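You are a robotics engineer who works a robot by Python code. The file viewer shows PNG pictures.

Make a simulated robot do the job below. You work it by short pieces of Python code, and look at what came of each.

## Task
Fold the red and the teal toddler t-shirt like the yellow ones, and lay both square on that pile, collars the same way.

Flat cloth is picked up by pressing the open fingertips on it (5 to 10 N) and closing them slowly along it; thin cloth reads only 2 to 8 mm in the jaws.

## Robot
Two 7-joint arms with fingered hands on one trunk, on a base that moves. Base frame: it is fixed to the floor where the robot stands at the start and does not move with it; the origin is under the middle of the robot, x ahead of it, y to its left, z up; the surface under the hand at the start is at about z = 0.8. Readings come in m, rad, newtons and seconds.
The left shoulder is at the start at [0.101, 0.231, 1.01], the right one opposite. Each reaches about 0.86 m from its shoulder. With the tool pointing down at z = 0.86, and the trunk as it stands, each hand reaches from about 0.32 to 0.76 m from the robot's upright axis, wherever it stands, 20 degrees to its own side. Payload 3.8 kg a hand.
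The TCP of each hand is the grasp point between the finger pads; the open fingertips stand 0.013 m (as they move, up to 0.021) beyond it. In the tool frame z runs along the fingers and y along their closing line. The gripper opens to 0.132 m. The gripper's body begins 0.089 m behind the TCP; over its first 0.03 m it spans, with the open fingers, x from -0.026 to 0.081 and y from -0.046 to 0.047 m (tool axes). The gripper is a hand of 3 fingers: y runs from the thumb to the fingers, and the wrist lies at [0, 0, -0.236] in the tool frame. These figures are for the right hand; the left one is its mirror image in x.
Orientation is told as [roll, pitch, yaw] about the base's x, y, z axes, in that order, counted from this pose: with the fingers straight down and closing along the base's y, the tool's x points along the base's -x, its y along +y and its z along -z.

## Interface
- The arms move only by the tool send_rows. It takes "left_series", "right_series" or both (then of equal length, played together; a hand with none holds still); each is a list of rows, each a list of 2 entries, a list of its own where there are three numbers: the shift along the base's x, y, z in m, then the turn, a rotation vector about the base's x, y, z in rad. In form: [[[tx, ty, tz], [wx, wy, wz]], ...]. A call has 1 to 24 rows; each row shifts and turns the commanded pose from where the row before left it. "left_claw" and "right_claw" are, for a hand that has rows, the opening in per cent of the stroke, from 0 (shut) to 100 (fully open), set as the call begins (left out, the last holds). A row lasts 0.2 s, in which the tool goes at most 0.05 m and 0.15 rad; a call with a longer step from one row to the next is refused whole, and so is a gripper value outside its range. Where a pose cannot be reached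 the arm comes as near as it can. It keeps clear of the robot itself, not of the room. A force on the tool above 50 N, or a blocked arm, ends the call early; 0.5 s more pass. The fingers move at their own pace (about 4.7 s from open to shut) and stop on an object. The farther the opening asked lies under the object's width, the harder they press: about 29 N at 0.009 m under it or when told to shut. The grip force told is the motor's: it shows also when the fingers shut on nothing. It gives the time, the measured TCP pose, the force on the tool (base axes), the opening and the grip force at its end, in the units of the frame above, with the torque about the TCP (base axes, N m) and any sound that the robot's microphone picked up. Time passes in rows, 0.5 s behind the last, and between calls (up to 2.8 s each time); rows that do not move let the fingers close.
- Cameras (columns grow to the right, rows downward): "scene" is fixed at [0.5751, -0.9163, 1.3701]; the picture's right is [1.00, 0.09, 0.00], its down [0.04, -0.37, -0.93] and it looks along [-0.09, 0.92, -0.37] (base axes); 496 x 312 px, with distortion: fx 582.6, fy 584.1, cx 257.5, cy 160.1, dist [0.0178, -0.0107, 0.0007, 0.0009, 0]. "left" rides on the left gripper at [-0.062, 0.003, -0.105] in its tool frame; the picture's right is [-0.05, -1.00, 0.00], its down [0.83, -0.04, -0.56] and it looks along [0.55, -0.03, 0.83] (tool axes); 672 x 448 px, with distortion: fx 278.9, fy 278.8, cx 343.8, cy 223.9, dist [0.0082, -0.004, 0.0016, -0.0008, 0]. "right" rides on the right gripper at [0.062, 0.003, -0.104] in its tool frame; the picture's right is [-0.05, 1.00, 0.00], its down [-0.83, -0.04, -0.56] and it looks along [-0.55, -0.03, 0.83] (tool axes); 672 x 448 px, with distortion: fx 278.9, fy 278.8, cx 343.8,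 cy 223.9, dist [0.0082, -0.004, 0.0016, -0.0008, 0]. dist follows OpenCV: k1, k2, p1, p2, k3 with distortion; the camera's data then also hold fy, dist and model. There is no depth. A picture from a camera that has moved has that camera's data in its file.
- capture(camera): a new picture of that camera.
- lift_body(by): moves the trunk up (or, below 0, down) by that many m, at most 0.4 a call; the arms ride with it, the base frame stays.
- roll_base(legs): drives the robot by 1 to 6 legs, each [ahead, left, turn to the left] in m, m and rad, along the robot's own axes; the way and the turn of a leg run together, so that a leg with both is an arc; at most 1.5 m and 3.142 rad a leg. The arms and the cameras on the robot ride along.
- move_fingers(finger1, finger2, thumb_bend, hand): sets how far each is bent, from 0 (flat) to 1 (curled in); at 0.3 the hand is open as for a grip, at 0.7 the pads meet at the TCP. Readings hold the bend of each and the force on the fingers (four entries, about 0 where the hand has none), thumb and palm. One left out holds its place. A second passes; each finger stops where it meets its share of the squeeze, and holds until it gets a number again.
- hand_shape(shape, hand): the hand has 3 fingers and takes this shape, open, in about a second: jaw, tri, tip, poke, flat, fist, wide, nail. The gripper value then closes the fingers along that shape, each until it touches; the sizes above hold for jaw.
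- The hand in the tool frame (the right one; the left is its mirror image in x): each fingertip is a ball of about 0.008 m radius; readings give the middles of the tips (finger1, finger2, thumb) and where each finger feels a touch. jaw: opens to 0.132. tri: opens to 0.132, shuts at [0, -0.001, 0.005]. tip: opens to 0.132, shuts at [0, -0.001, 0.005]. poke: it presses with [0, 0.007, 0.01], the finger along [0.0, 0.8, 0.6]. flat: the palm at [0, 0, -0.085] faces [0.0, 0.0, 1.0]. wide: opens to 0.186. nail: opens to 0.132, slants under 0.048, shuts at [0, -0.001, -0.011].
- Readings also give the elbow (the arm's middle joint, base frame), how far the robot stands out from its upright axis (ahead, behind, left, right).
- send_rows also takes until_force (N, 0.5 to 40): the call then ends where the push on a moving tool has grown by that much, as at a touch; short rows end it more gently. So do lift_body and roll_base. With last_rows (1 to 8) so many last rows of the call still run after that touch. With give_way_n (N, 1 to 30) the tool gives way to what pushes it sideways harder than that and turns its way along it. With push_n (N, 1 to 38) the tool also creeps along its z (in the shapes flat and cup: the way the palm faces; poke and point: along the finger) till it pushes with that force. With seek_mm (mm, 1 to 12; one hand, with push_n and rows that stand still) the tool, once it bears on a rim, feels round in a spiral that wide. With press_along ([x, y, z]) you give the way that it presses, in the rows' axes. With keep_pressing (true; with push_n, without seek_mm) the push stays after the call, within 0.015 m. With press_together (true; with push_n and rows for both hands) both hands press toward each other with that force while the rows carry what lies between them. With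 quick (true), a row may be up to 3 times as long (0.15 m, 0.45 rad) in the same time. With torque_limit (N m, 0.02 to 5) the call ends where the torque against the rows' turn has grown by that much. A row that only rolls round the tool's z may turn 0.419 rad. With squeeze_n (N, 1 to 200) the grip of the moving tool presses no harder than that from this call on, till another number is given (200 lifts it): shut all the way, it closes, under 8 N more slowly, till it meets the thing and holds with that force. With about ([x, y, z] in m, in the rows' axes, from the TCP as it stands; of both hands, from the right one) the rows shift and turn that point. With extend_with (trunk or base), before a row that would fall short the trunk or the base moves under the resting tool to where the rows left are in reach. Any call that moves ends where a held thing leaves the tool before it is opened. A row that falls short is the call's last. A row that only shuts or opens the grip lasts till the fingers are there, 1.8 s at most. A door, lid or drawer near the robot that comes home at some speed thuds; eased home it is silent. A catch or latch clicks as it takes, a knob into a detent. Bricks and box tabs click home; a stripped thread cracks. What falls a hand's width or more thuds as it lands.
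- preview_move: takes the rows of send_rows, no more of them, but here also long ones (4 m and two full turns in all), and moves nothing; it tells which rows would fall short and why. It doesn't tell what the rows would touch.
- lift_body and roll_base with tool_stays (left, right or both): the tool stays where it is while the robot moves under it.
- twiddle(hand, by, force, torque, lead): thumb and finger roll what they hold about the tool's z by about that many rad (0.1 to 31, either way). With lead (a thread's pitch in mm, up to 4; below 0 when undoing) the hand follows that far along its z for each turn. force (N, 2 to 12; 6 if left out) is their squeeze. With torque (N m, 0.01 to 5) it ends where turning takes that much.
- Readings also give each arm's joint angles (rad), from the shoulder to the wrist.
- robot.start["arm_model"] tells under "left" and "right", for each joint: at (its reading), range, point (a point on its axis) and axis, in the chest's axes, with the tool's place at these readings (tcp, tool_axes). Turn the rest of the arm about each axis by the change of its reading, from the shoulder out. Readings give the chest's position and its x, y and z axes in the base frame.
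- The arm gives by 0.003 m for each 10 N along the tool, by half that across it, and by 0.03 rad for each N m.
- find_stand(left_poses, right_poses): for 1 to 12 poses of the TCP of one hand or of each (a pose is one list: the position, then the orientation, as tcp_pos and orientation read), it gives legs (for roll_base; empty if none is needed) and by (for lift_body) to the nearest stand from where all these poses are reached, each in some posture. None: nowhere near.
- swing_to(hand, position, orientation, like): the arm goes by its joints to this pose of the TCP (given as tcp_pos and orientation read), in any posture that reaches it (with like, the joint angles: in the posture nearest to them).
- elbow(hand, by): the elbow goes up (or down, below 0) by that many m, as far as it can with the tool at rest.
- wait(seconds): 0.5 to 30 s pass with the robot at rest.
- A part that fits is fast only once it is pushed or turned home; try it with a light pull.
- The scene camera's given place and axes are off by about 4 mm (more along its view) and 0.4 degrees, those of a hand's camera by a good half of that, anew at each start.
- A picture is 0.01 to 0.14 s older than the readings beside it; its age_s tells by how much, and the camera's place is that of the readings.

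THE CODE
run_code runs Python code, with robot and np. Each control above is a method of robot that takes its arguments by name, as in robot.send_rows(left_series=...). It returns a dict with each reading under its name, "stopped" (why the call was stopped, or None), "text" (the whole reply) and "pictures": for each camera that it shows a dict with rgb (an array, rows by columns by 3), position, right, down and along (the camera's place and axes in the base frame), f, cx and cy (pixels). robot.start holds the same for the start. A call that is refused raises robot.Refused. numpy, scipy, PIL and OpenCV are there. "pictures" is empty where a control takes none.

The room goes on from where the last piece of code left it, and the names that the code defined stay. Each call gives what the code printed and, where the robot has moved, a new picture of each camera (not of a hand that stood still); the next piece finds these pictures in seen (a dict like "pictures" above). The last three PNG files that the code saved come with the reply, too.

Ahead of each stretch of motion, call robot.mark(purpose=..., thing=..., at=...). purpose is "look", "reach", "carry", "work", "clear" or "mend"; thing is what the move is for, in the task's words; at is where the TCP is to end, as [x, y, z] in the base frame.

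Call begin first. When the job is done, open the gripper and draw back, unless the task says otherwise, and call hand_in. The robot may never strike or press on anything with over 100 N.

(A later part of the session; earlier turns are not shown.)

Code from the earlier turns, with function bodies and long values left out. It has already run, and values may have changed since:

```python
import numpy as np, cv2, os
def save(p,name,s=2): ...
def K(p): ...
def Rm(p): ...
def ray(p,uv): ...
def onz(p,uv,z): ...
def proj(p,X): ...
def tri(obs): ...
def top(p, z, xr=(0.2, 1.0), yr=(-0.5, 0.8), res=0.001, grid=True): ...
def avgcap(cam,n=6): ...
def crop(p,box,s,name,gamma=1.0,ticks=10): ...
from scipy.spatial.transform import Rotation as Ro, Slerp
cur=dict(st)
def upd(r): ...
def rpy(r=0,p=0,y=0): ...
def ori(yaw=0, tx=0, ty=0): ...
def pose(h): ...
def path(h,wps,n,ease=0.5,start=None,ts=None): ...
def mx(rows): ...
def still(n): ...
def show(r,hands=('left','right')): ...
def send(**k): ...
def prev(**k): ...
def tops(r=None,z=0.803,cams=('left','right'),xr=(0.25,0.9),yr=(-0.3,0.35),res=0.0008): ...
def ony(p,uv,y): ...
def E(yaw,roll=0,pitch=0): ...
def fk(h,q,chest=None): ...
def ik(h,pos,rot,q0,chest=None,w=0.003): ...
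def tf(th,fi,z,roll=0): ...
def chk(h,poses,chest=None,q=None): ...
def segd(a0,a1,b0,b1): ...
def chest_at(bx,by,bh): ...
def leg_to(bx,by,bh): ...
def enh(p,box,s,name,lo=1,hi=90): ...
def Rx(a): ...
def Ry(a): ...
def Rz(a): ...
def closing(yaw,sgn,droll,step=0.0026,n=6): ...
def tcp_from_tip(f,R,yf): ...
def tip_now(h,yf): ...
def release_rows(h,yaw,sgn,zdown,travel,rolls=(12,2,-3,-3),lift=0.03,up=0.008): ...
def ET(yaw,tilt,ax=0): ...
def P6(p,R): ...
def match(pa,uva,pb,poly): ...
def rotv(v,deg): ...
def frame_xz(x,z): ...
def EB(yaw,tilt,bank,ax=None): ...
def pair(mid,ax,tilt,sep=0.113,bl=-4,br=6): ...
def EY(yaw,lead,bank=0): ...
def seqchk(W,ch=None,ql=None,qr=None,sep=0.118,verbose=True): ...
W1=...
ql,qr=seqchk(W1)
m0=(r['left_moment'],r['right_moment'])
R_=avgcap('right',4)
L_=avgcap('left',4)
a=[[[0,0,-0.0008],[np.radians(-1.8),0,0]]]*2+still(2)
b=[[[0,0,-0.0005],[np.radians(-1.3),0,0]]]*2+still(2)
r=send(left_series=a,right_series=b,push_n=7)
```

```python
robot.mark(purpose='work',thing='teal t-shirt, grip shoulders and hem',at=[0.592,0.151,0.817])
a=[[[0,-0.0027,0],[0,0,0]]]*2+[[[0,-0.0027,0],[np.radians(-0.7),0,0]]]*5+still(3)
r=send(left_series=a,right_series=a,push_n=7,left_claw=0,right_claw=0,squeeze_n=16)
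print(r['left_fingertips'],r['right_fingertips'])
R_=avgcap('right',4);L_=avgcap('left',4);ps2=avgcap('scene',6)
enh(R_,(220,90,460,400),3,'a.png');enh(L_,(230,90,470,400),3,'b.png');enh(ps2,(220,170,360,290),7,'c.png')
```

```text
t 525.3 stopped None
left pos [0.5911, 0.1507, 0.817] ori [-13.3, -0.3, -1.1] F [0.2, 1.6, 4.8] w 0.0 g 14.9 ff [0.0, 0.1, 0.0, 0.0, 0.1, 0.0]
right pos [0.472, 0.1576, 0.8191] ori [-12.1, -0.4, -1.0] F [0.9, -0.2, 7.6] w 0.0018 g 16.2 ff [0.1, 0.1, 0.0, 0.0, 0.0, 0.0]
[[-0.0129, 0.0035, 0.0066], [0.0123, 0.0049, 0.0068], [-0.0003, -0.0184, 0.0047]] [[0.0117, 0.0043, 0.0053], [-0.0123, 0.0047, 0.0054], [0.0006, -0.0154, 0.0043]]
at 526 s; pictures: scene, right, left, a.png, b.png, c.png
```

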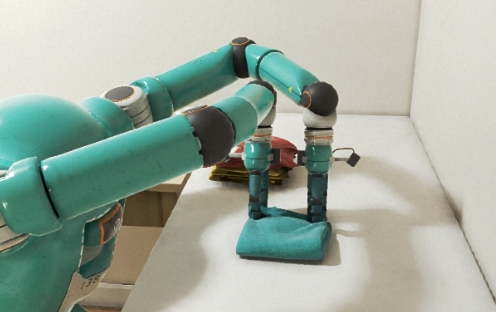

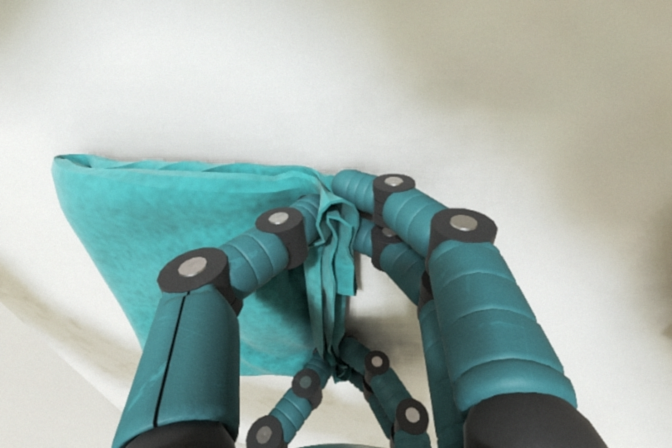

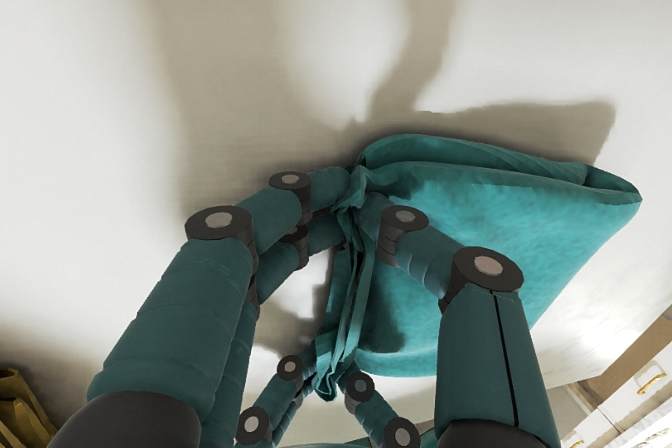

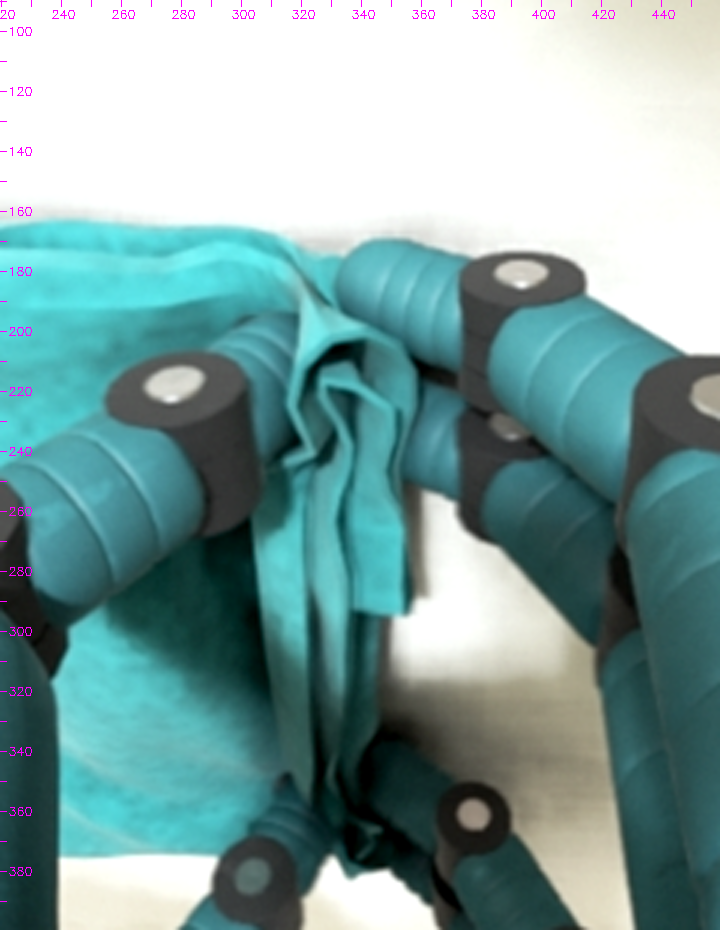

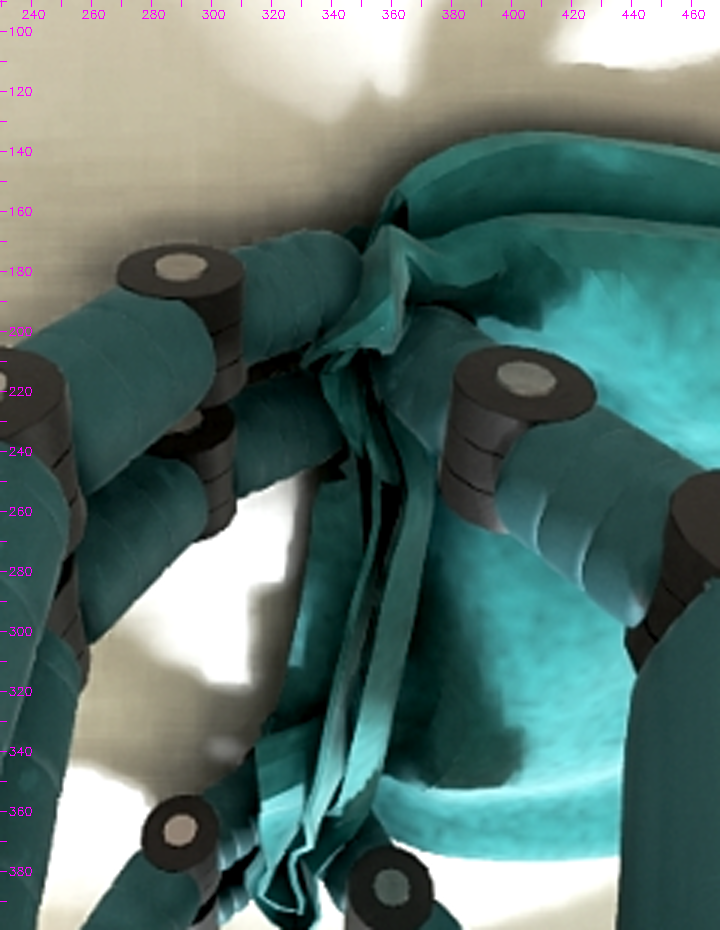

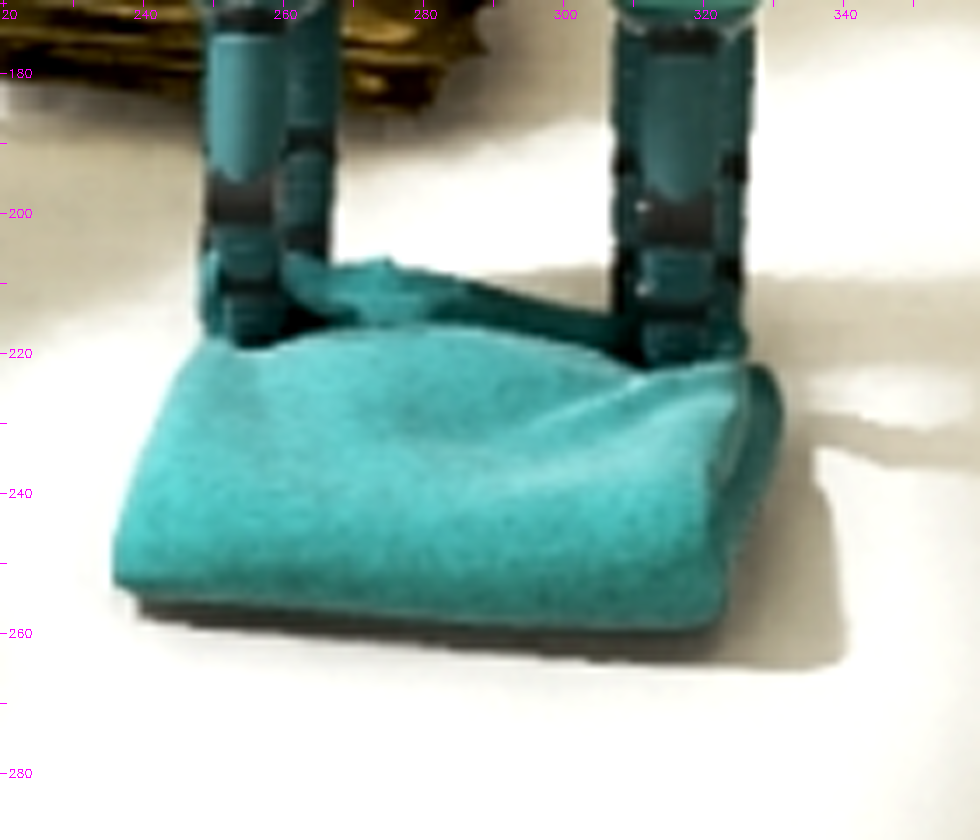

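```python
robot.mark(purpose='carry',thing='teal t-shirt to the pile',at=[0.505,0.15,1.085])
a=path('left',[([0.591,0.140,0.875],E(-1,-13))],7,ease=0.4);b=path('right',[([0.472,0.146,0.877],E(-1,-12.5))],7,ease=0.4)
r=send(left_series=a,right_series=b)
print(r['left_fingertips'],r['right_fingertips'])
R_=avgcap('right',4);L_=avgcap('left',4);ps2=avgcap('scene',6)
enh(R_,(160,90,480,420),3,'a.png');enh(L_,(230,90,550,420),3,'b.png');enh(ps2,(220,150,360,280),7,'c.png')
```

```text
t 528.1 stopped None
left pos [0.5918, 0.1404, 0.8719] ori [-12.6, -0.2, -1.1] F [-0.1, 0.4, 0.1] w 0.0004 g 15.7 ff [0.1, 0.0, 0.1, 0.0, 0.0, 0.0]
right pos [0.4724, 0.146, 0.874] ori [-12.4, 0.1, -1.0] F [0.7, -1.1, -0.5] w 0.0011 g 15.9 ff [0.0, 0.1, 0.1, 0.1, 0.0, 0.0]
[[-0.0122, 0.0018, 0.0063], [0.0117, 0.0034, 0.0056], [0.0, -0.0153, 0.0036]] [[0.0122, 0.0031, 0.0061], [-0.0116, 0.0033, 0.0039], [-0.0003, -0.013, 0.0035]]
at 528 s; pictures: scene, right, left, a.png, b.png, c.png
```

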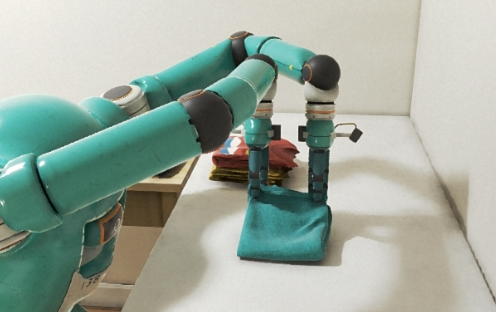

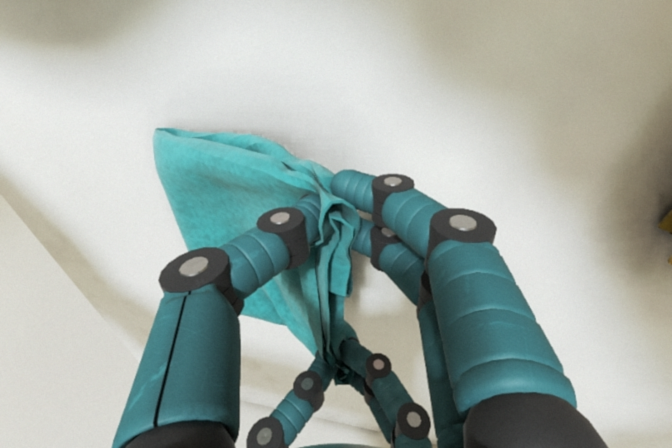

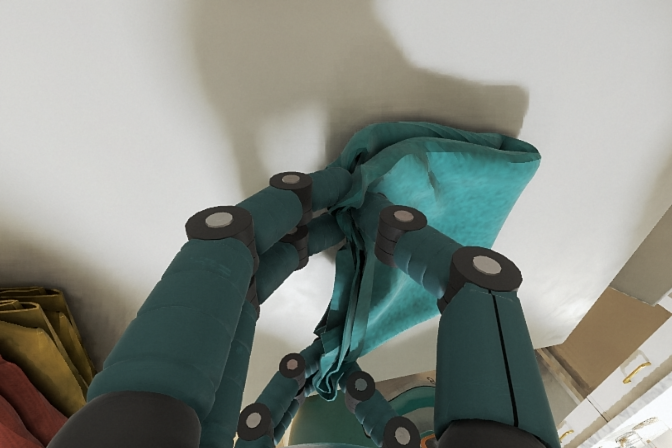

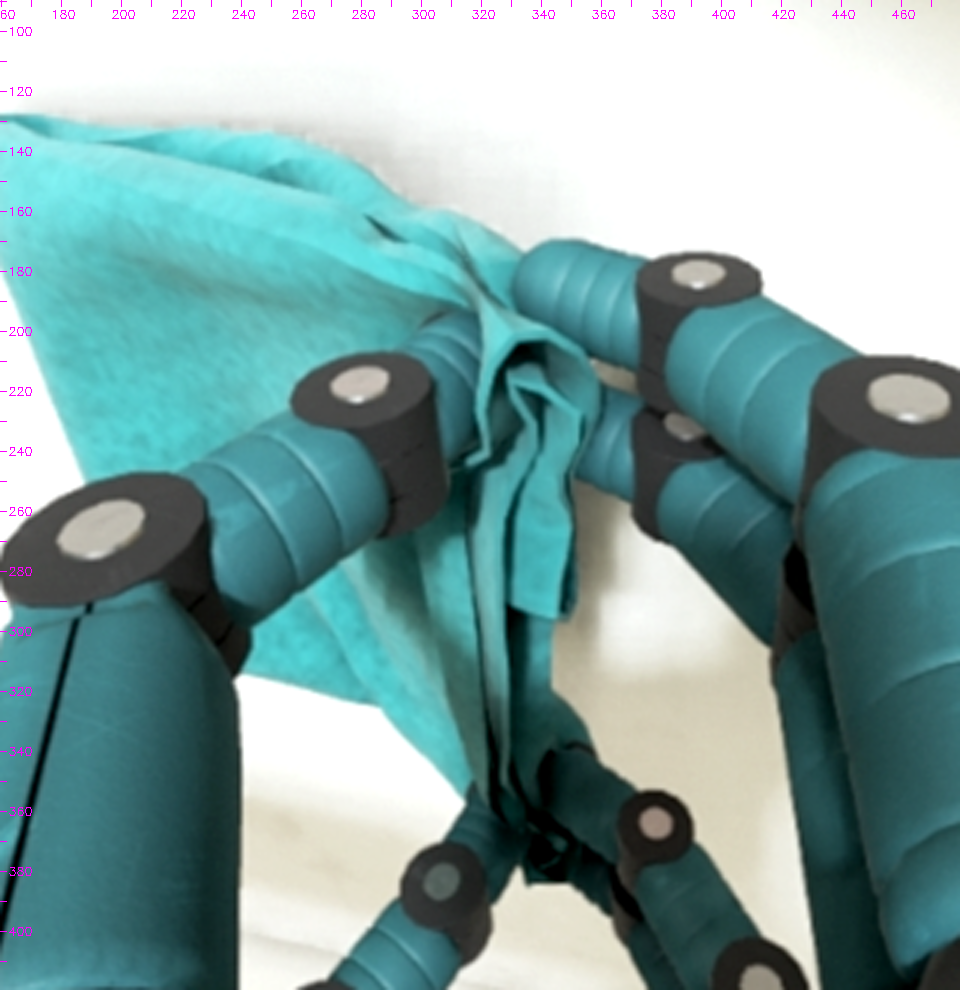

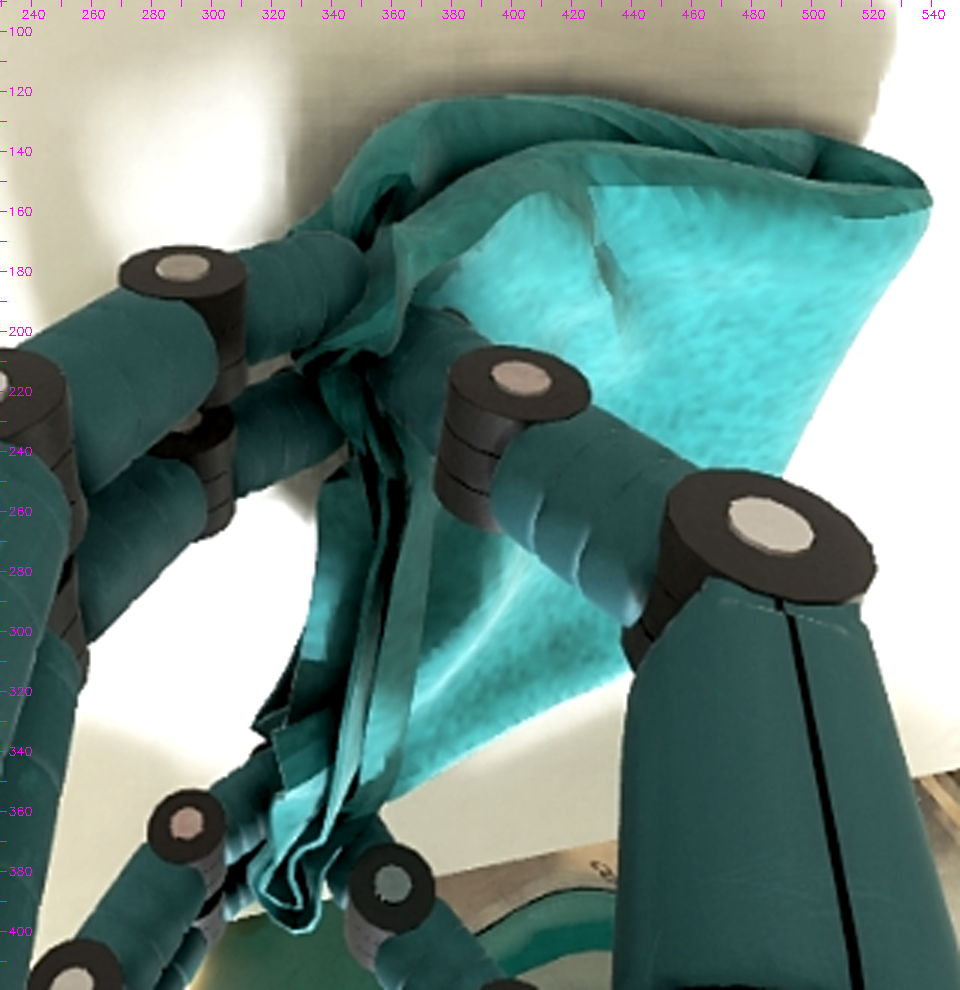

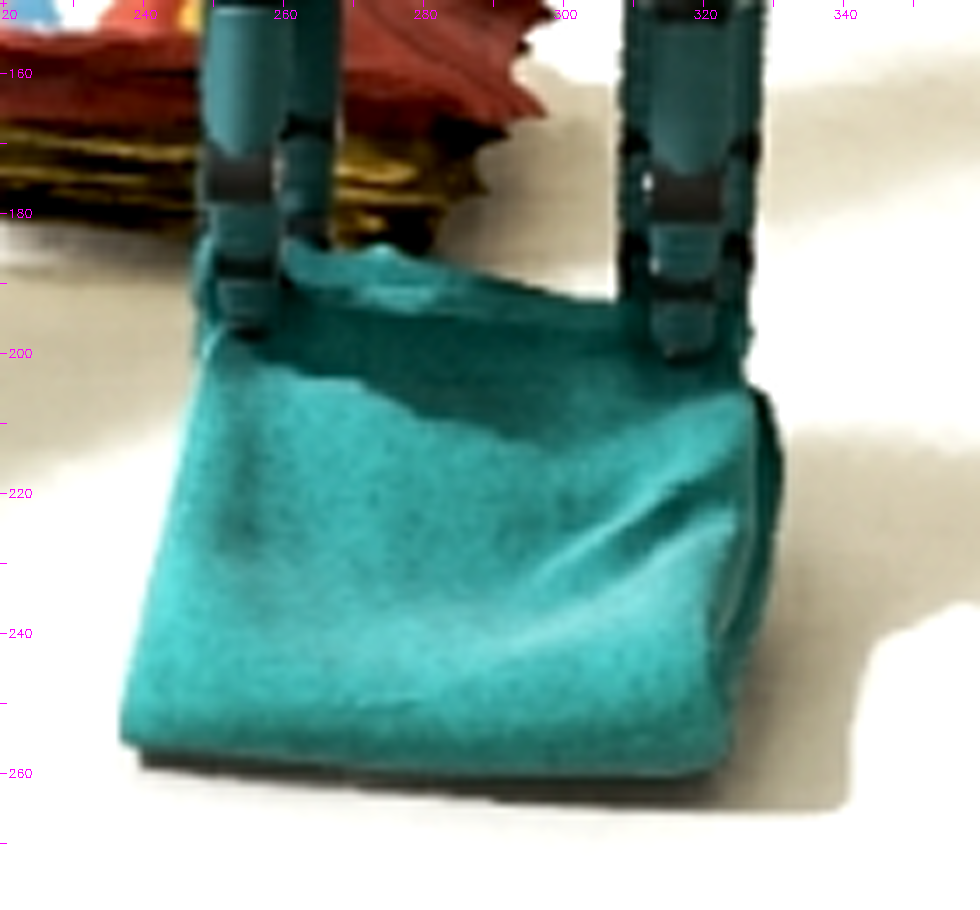

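```python
W=[([0.532,0.115,0.94],-91.5,11,0.1195,0,0),([0.531,0.10,1.005],-86,8,0.1195,0,1)]
seq=[pair(*w) for w in W]
a=path('left',[s[0] for s in seq],12,ease=0.3);b=path('right',[s[1] for s in seq],12,ease=0.3)
print(mx(a),mx(b));p=prev(left_series=a,right_series=b)
if 'every row' in p['text']:
    r=send(left_series=a,right_series=b)
    print(r['left_fingertips'],r['right_fingertips'])
    R_=avgcap('right',4);L_=avgcap('left',4);ps2=avgcap('scene',6)
    enh(R_,(200,60,480,420),2.7,'a.png');enh(L_,(230,60,510,420),2.7,'b.png');enh(ps2,(220,110,360,260),7,'c.png')
```

```text
(np.float64(0.0133), np.float64(0.022)) (np.float64(0.0139), np.float64(0.022))
every row is in reach
left fingertips at the last pose, as now bent (base frame): [[0.603, 0.106, 0.999], [0.579, 0.105, 1.0], [0.592, 0.088, 1.003]]
right fingertips at the last pose, as now bent (base frame): [[0.459, 0.097, 1.002], [0.483, 0.099, 1.003], [0.472, 0.083, 1.007]]
t 531.0 stopped None
left pos [0.5902, 0.1039, 1.0055] ori [-8.1, 0.3, 4.1] F [-0.1, 0.7, 0.0] w 0.0004 g 15.9 ff [0.0, 0.1, 0.0, 0.1, 0.2, 0.0]
right pos [0.4713, 0.096, 1.0078] ori [-8.1, -1.0, 3.9] F [0.4, -0.8, -0.5] w 0.0011 g 16.4 ff [0.1, 0.0, 0.0, 0.1, 0.0, 0.0]
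[[-0.0122, 0.0018, 0.0063], [0.0117, 0.0034, 0.0056], [0.0, -0.0153, 0.0036]] [[0.0122, 0.0031, 0.0061], [-0.0116, 0.0033, 0.0039], [-0.0003, -0.013, 0.0035]]
at 532 s; pictures: scene, right, left, a.png, b.png, c.png
```

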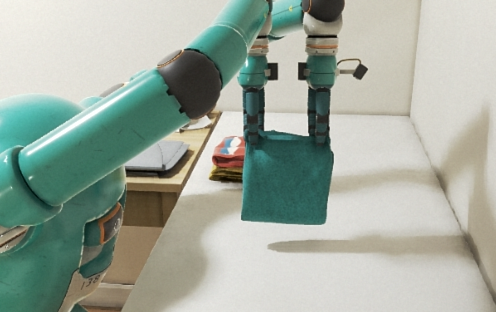

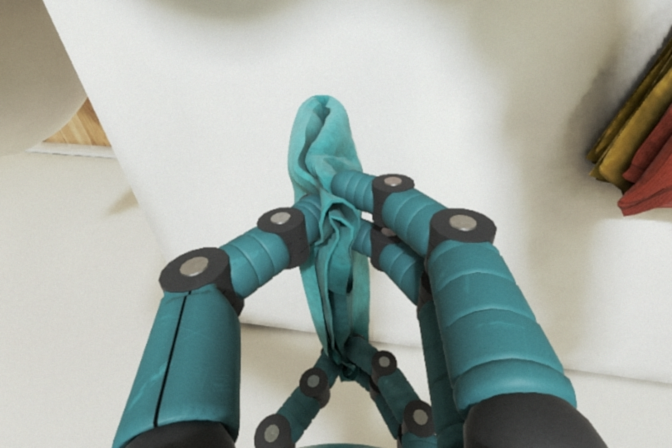

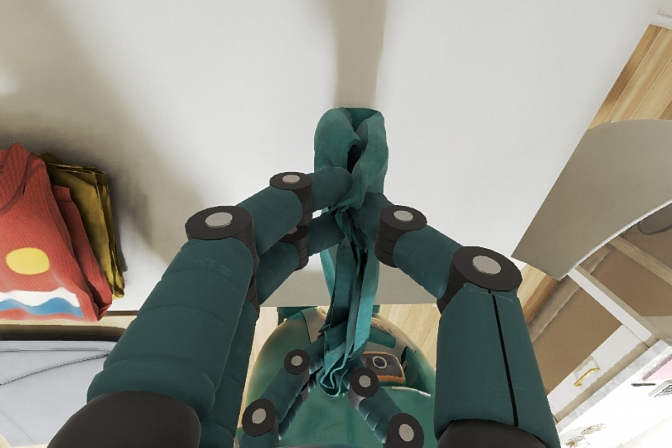

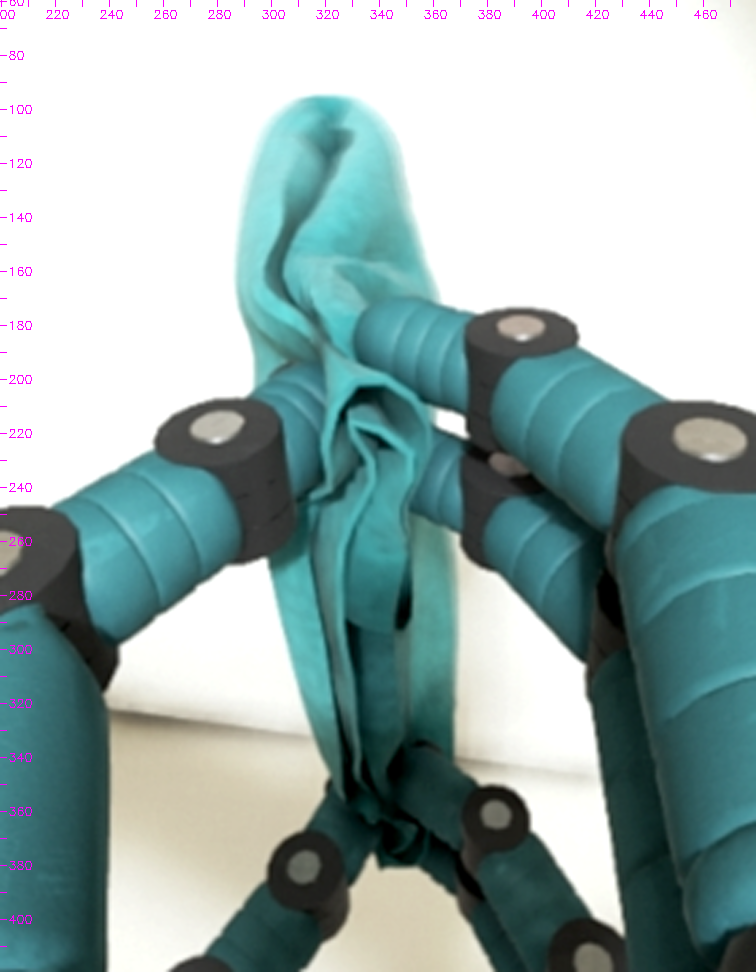

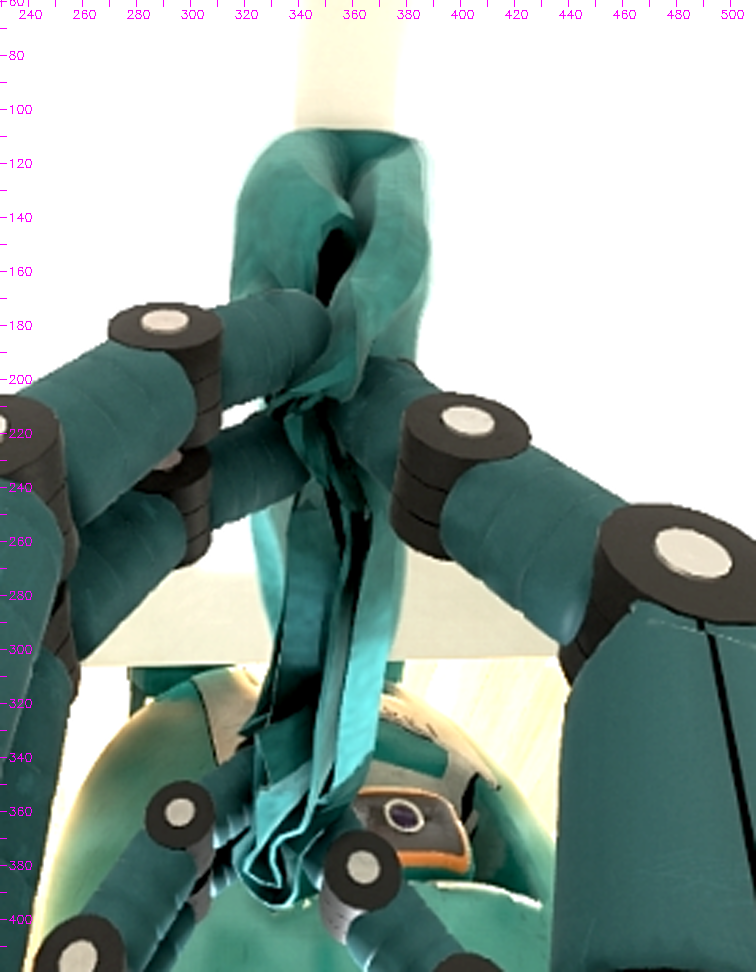

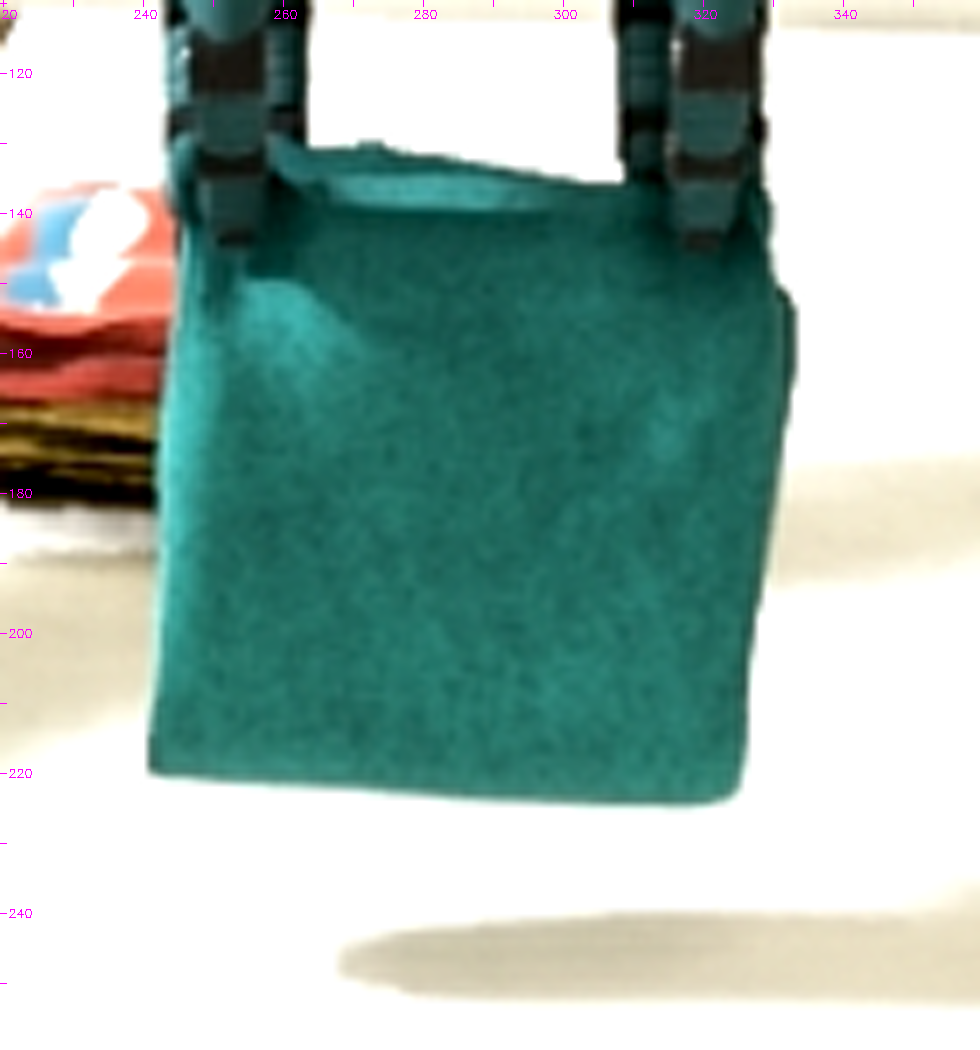

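```python
for uv in [(241,220),(325,223),(333,155),(244,150)]: print(ony(ps2,uv,0.09).round(3))
# where the pair has to be now, so that the base's swing brings it over the pile's fold edge
x0,y0,h0=cur['robot x, y, heading'];B_=(0.04,0.045,0.4);dh=B_[2]-h0
tgt=np.array([0.365,0.405]);v=Ro.from_euler('z',-dh).apply([tgt[0]-B_[0],tgt[1]-B_[1],0])[:2]+[x0,y0];print(v,np.degrees(dh))
W=[([0.525,0.125,1.055],-62,9,0.1195,-1.5,3),([v[0],v[1],1.078],-4-np.degrees(dh),10,0.1195,-3,5)]
seqchk([(w[0],w[1],w[2],w[4],w[5]) for w in W])
seq=[pair(*w) for w in W]
a=path('left',[s[0] for s in seq],14,ease=0.4);b=path('right',[s[1] for s in seq],14,ease=0.4)
print(mx(a),mx(b));p=prev(left_series=a,right_series=b)
if 'every row' in p['text']:
    robot.mark(purpose='carry',thing='teal t-shirt to the pile',at=[0.36,0.465,1.078])
    r=send(left_series=a,right_series=b)
    print(r['left_fingertips'],r['right_fingertips'])
    ps2=avgcap('scene',6);crop(ps2,(180,40,360,220),6,'c.png',0.8)
```

```text
[0.447 0.09  0.836]
[0.611 0.09  0.838]
[0.619 0.09  0.979]
[0.455 0.09  0.983]
[0.51477379 0.15754888] 29.10625599264582
([0.525, 0.125, 1.055], -62, 9, -1.5, 3) L [ 2.66  1.37 -1.43  1.62 -1.02  1.8  -0.05] 0.0000 sw 0.47 | R [ 2.77  0.3  -1.19  1.13  1.94 -1.97 -0.64] 0.0000 sw 0.56 d 0.118
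([np.float64(0.5147737944638172), np.float64(0.1575488773900054), 1.078], np.float64(-33.10625599264582), 10, -3, 5) L [ 2.76  1.54 -1.45  1.72 -1.02  1.87  0.43] 0.0000 sw 0.45 | R [ 2.78  0.31 -1.12  1.13  1.86 -1.93 -1.15] 0.0000 sw 0.56 d 0.118
(np.float64(0.0122), np.float64(0.081)) (np.float64(0.0088), np.float64(0.081))
every row is in reach
left fingertips at the last pose, as now bent (base frame): [[0.553, 0.218, 1.071], [0.539, 0.198, 1.073], [0.561, 0.199, 1.076]]
right fingertips at the last pose, as now bent (base frame): [[0.474, 0.099, 1.075], [0.487, 0.119, 1.077], [0.493, 0.1, 1.081]]
t 537.9 stopped None
left pos [0.5474, 0.2072, 1.0775] ori [-9.9, 2.7, 56.9] F [0.4, 0.2, 0.2] w 0.0 g 15.5 ff [0.0, 0.1, 0.0, 0.1, 0.0, 0.1]
right pos [0.4823, 0.1075, 1.081] ori [-9.7, -5.1, 56.8] F [0.1, -1.4, -0.1] w 0.0004 g 15.8 ff [0.1, 0.1, 0.0, 0.0, 0.0, 0.1]
[[-0.0119, 0.0013, 0.005], [0.0117, 0.0034, 0.0056], [0.0, -0.0153, 0.0036]] [[0.0122, 0.0031, 0.0061], [-0.0116, 0.0033, 0.0039], [0.0002, -0.0124, 0.0031]]
at 538 s; pictures: scene, right, left, c.png
```

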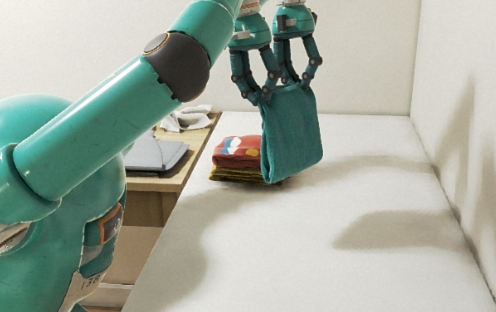

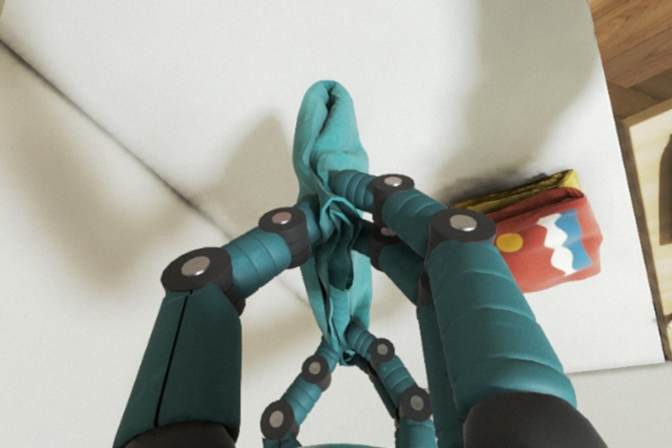

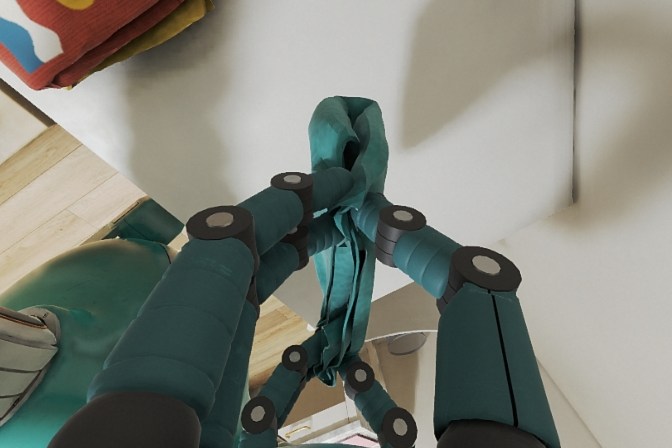

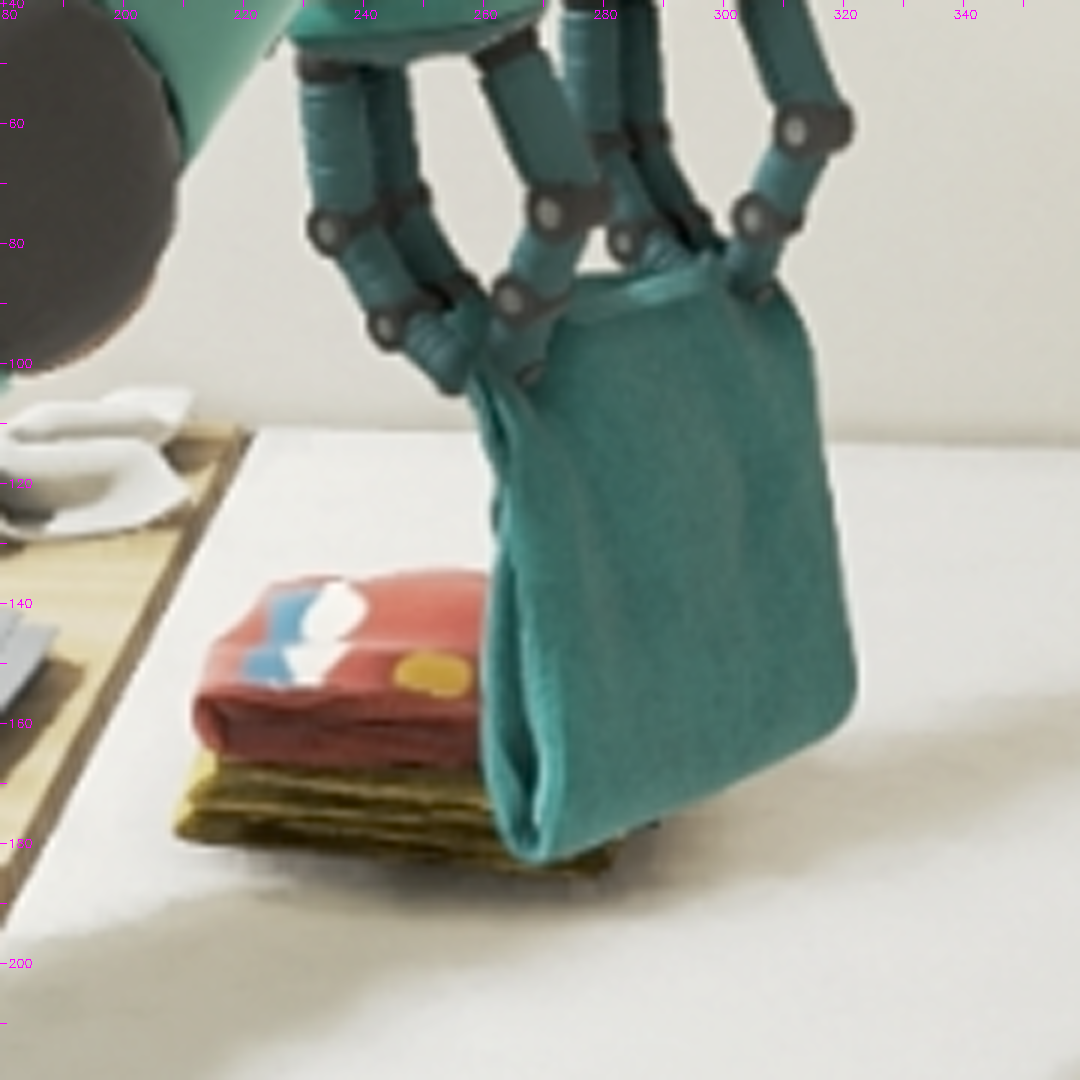

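```python
leg=leg_to(*B_);print(leg)
r=upd(robot.roll_base(legs=[leg]));show(r);print(r['robot x, y, heading'],r['left_fingertips'],r['right_fingertips'])
ps2=avgcap('scene',6);crop(ps2,(160,40,340,220),6,'c.png',0.8)
tops(z=0.865,xr=(0.25,0.62),yr=(0.24,0.58),res=0.0004)
```

```text
[-0.00924540519584579, 0.046212314742070354, 0.508]
t 543.1 stopped None
left pos [0.3716, 0.4593, 1.0776] ori [-9.8, 2.7, 85.6] F [0.1, 0.4, 0.2] w 0.0 g 15.3 ff [0.0, 0.1, 0.0, 0.1, 0.0, 0.0]
right pos [0.3622, 0.3403, 1.081] ori [-9.7, -5.1, 85.5] F [0.8, -0.9, -0.3] w 0.0 g 16.5 ff [0.0, 0.1, 0.0, 0.1, 0.1, 0.1]
[0.0477, 0.0398, 0.388] [[-0.0119, 0.0013, 0.005], [0.0117, 0.0034, 0.0056], [-0.0006, -0.0142, 0.0035]] [[0.0122, 0.0031, 0.0061], [-0.0116, 0.0033, 0.0039], [0.0002, -0.0124, 0.0031]]
at 543 s; pictures: scene, right, left, c.png, top_left.png, top_right.png
```

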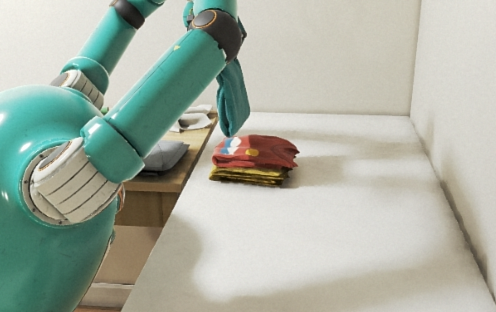

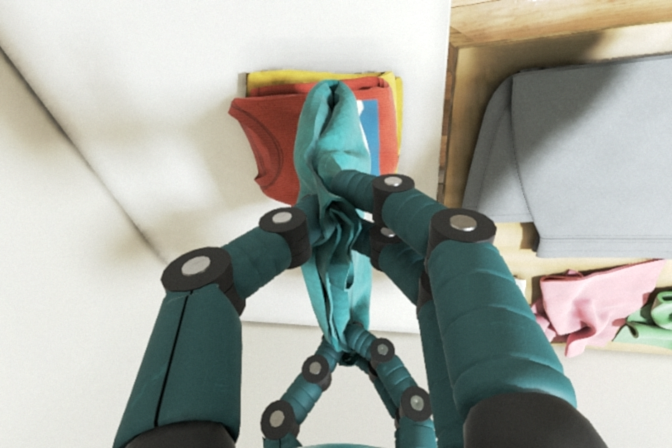

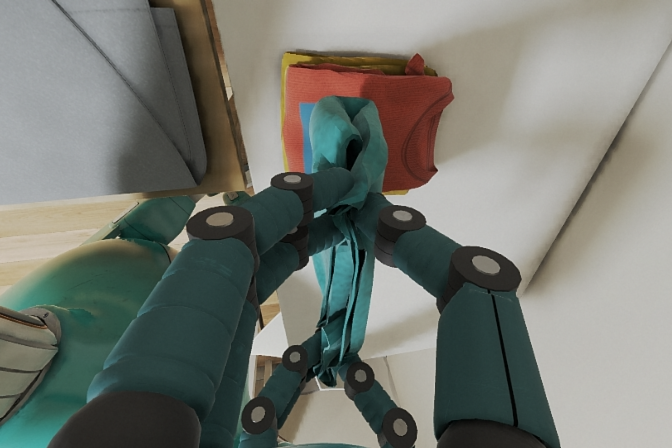

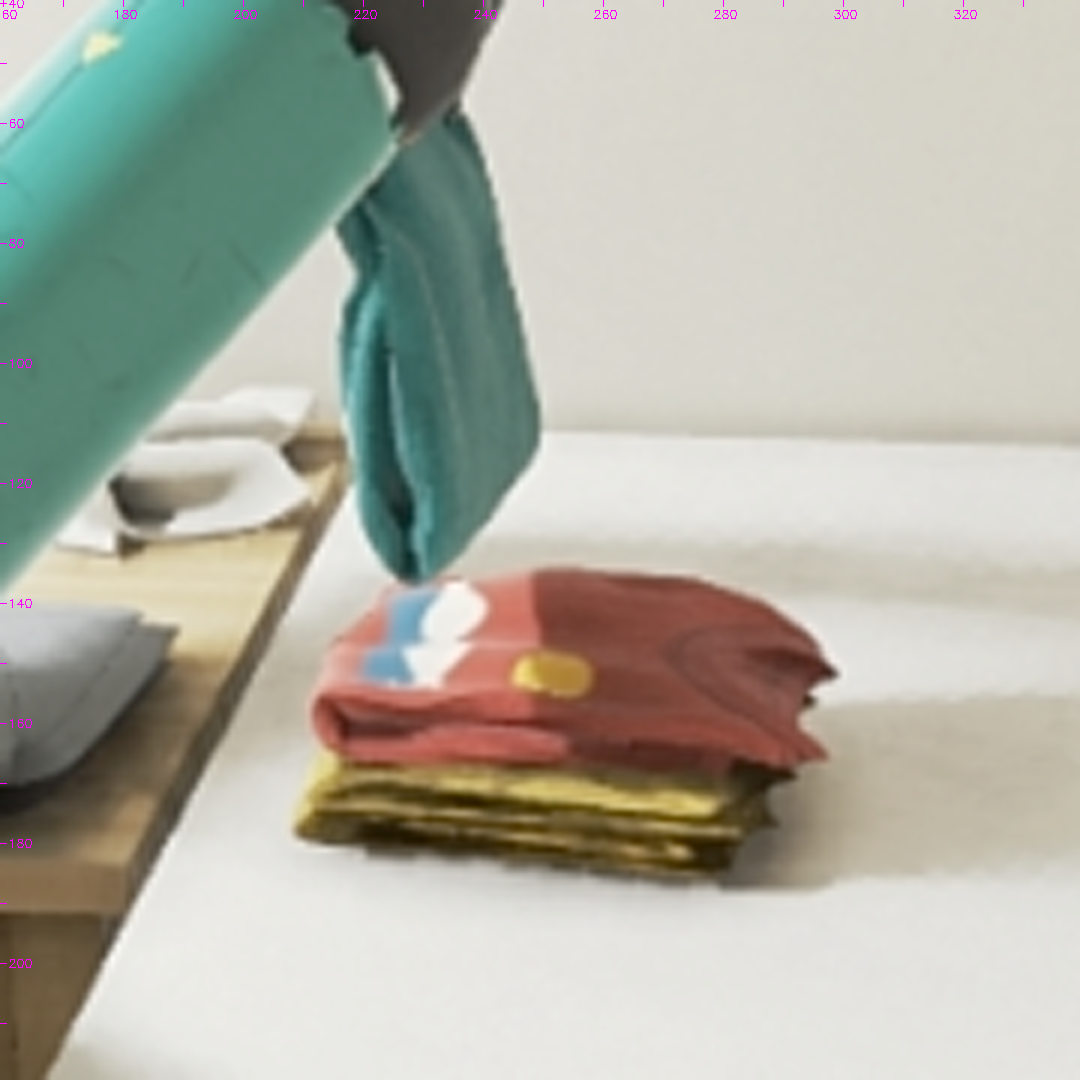

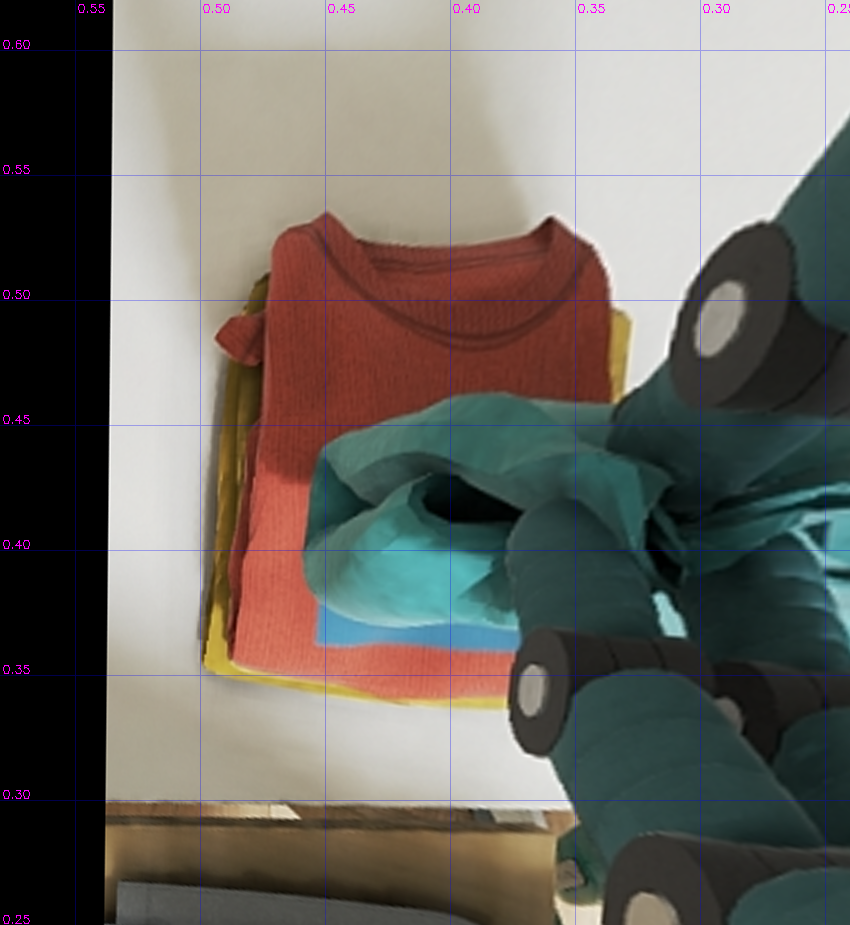

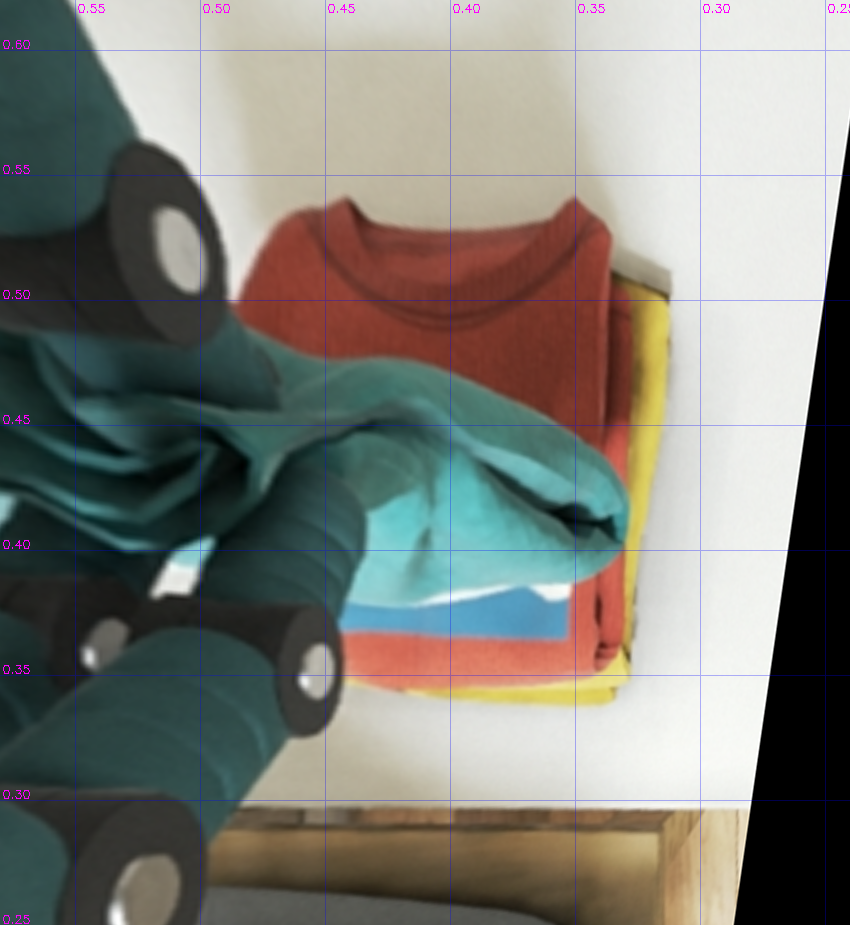

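```python
R_=last_right;L_=last_left
print('near corner',tri([(R_,(329,81)),(ps2,(228.5,136))]))
print('far corner',match(L_,(345,97),ps2,[(249,108),(248,116),(243,121),(238,127)]))
print('far by z',onz(L_,(345,97),0.912),'near by z',onz(R_,(329,81),0.912))
crop(R_,(215,55,415,215),5,'a.png',0.8);crop(L_,(270,40,470,200),5,'b.png',0.8)
print('red near fold corner',tri([(R_,(386,88)),(ps2,(212.5,156))]))
print('red neck near',tri([(R_,(229,112)),(ps2,(297,165))]), tri([(L_,(437,170)),(ps2,(297,165))]))
print('red neck far',tri([(L_,(454,97)),(ps2,(299,151))]))
print('yellow near collar corner',tri([(R_,(246,73)),(ps2,(279,174))]))
```

```text
near corner (array([0.39464246, 0.31751491, 0.92887387]), [array([ 2.8, -1.3]), array([ 1.1, -0.3])])
far corner (np.float64(0.0), array([0.40325026, 0.46675237, 0.91014567]), array([241.33333333, 123.        ]))
far by z [0.40291366 0.46716882 0.912     ] near by z [0.40129936 0.32144765 0.912     ]
red near fold corner (array([0.35191872, 0.34208119, 0.86858534]), [array([ 2.2, -0.8]), array([ 1. , -0.1])])
red neck near (array([0.54877985, 0.35388436, 0.8488141 ]), [array([ 0.6, -0.3]), array([ 0.3, -0.2])]) (array([0.54556659, 0.35097431, 0.84803241]), [array([ 2.2, -0.1]), array([-1.1,  0.5])])
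red neck far (array([0.54820363, 0.44568323, 0.84718644]), [array([ 2. , -0.2]), array([-0.8,  0.4])])
yellow near collar corner (array([0.5107761 , 0.3147331 , 0.84216085]), [array([ 2.3, -1.2]), array([ 1.1, -0.7])])
at 543 s; pictures: a.png, b.png
```

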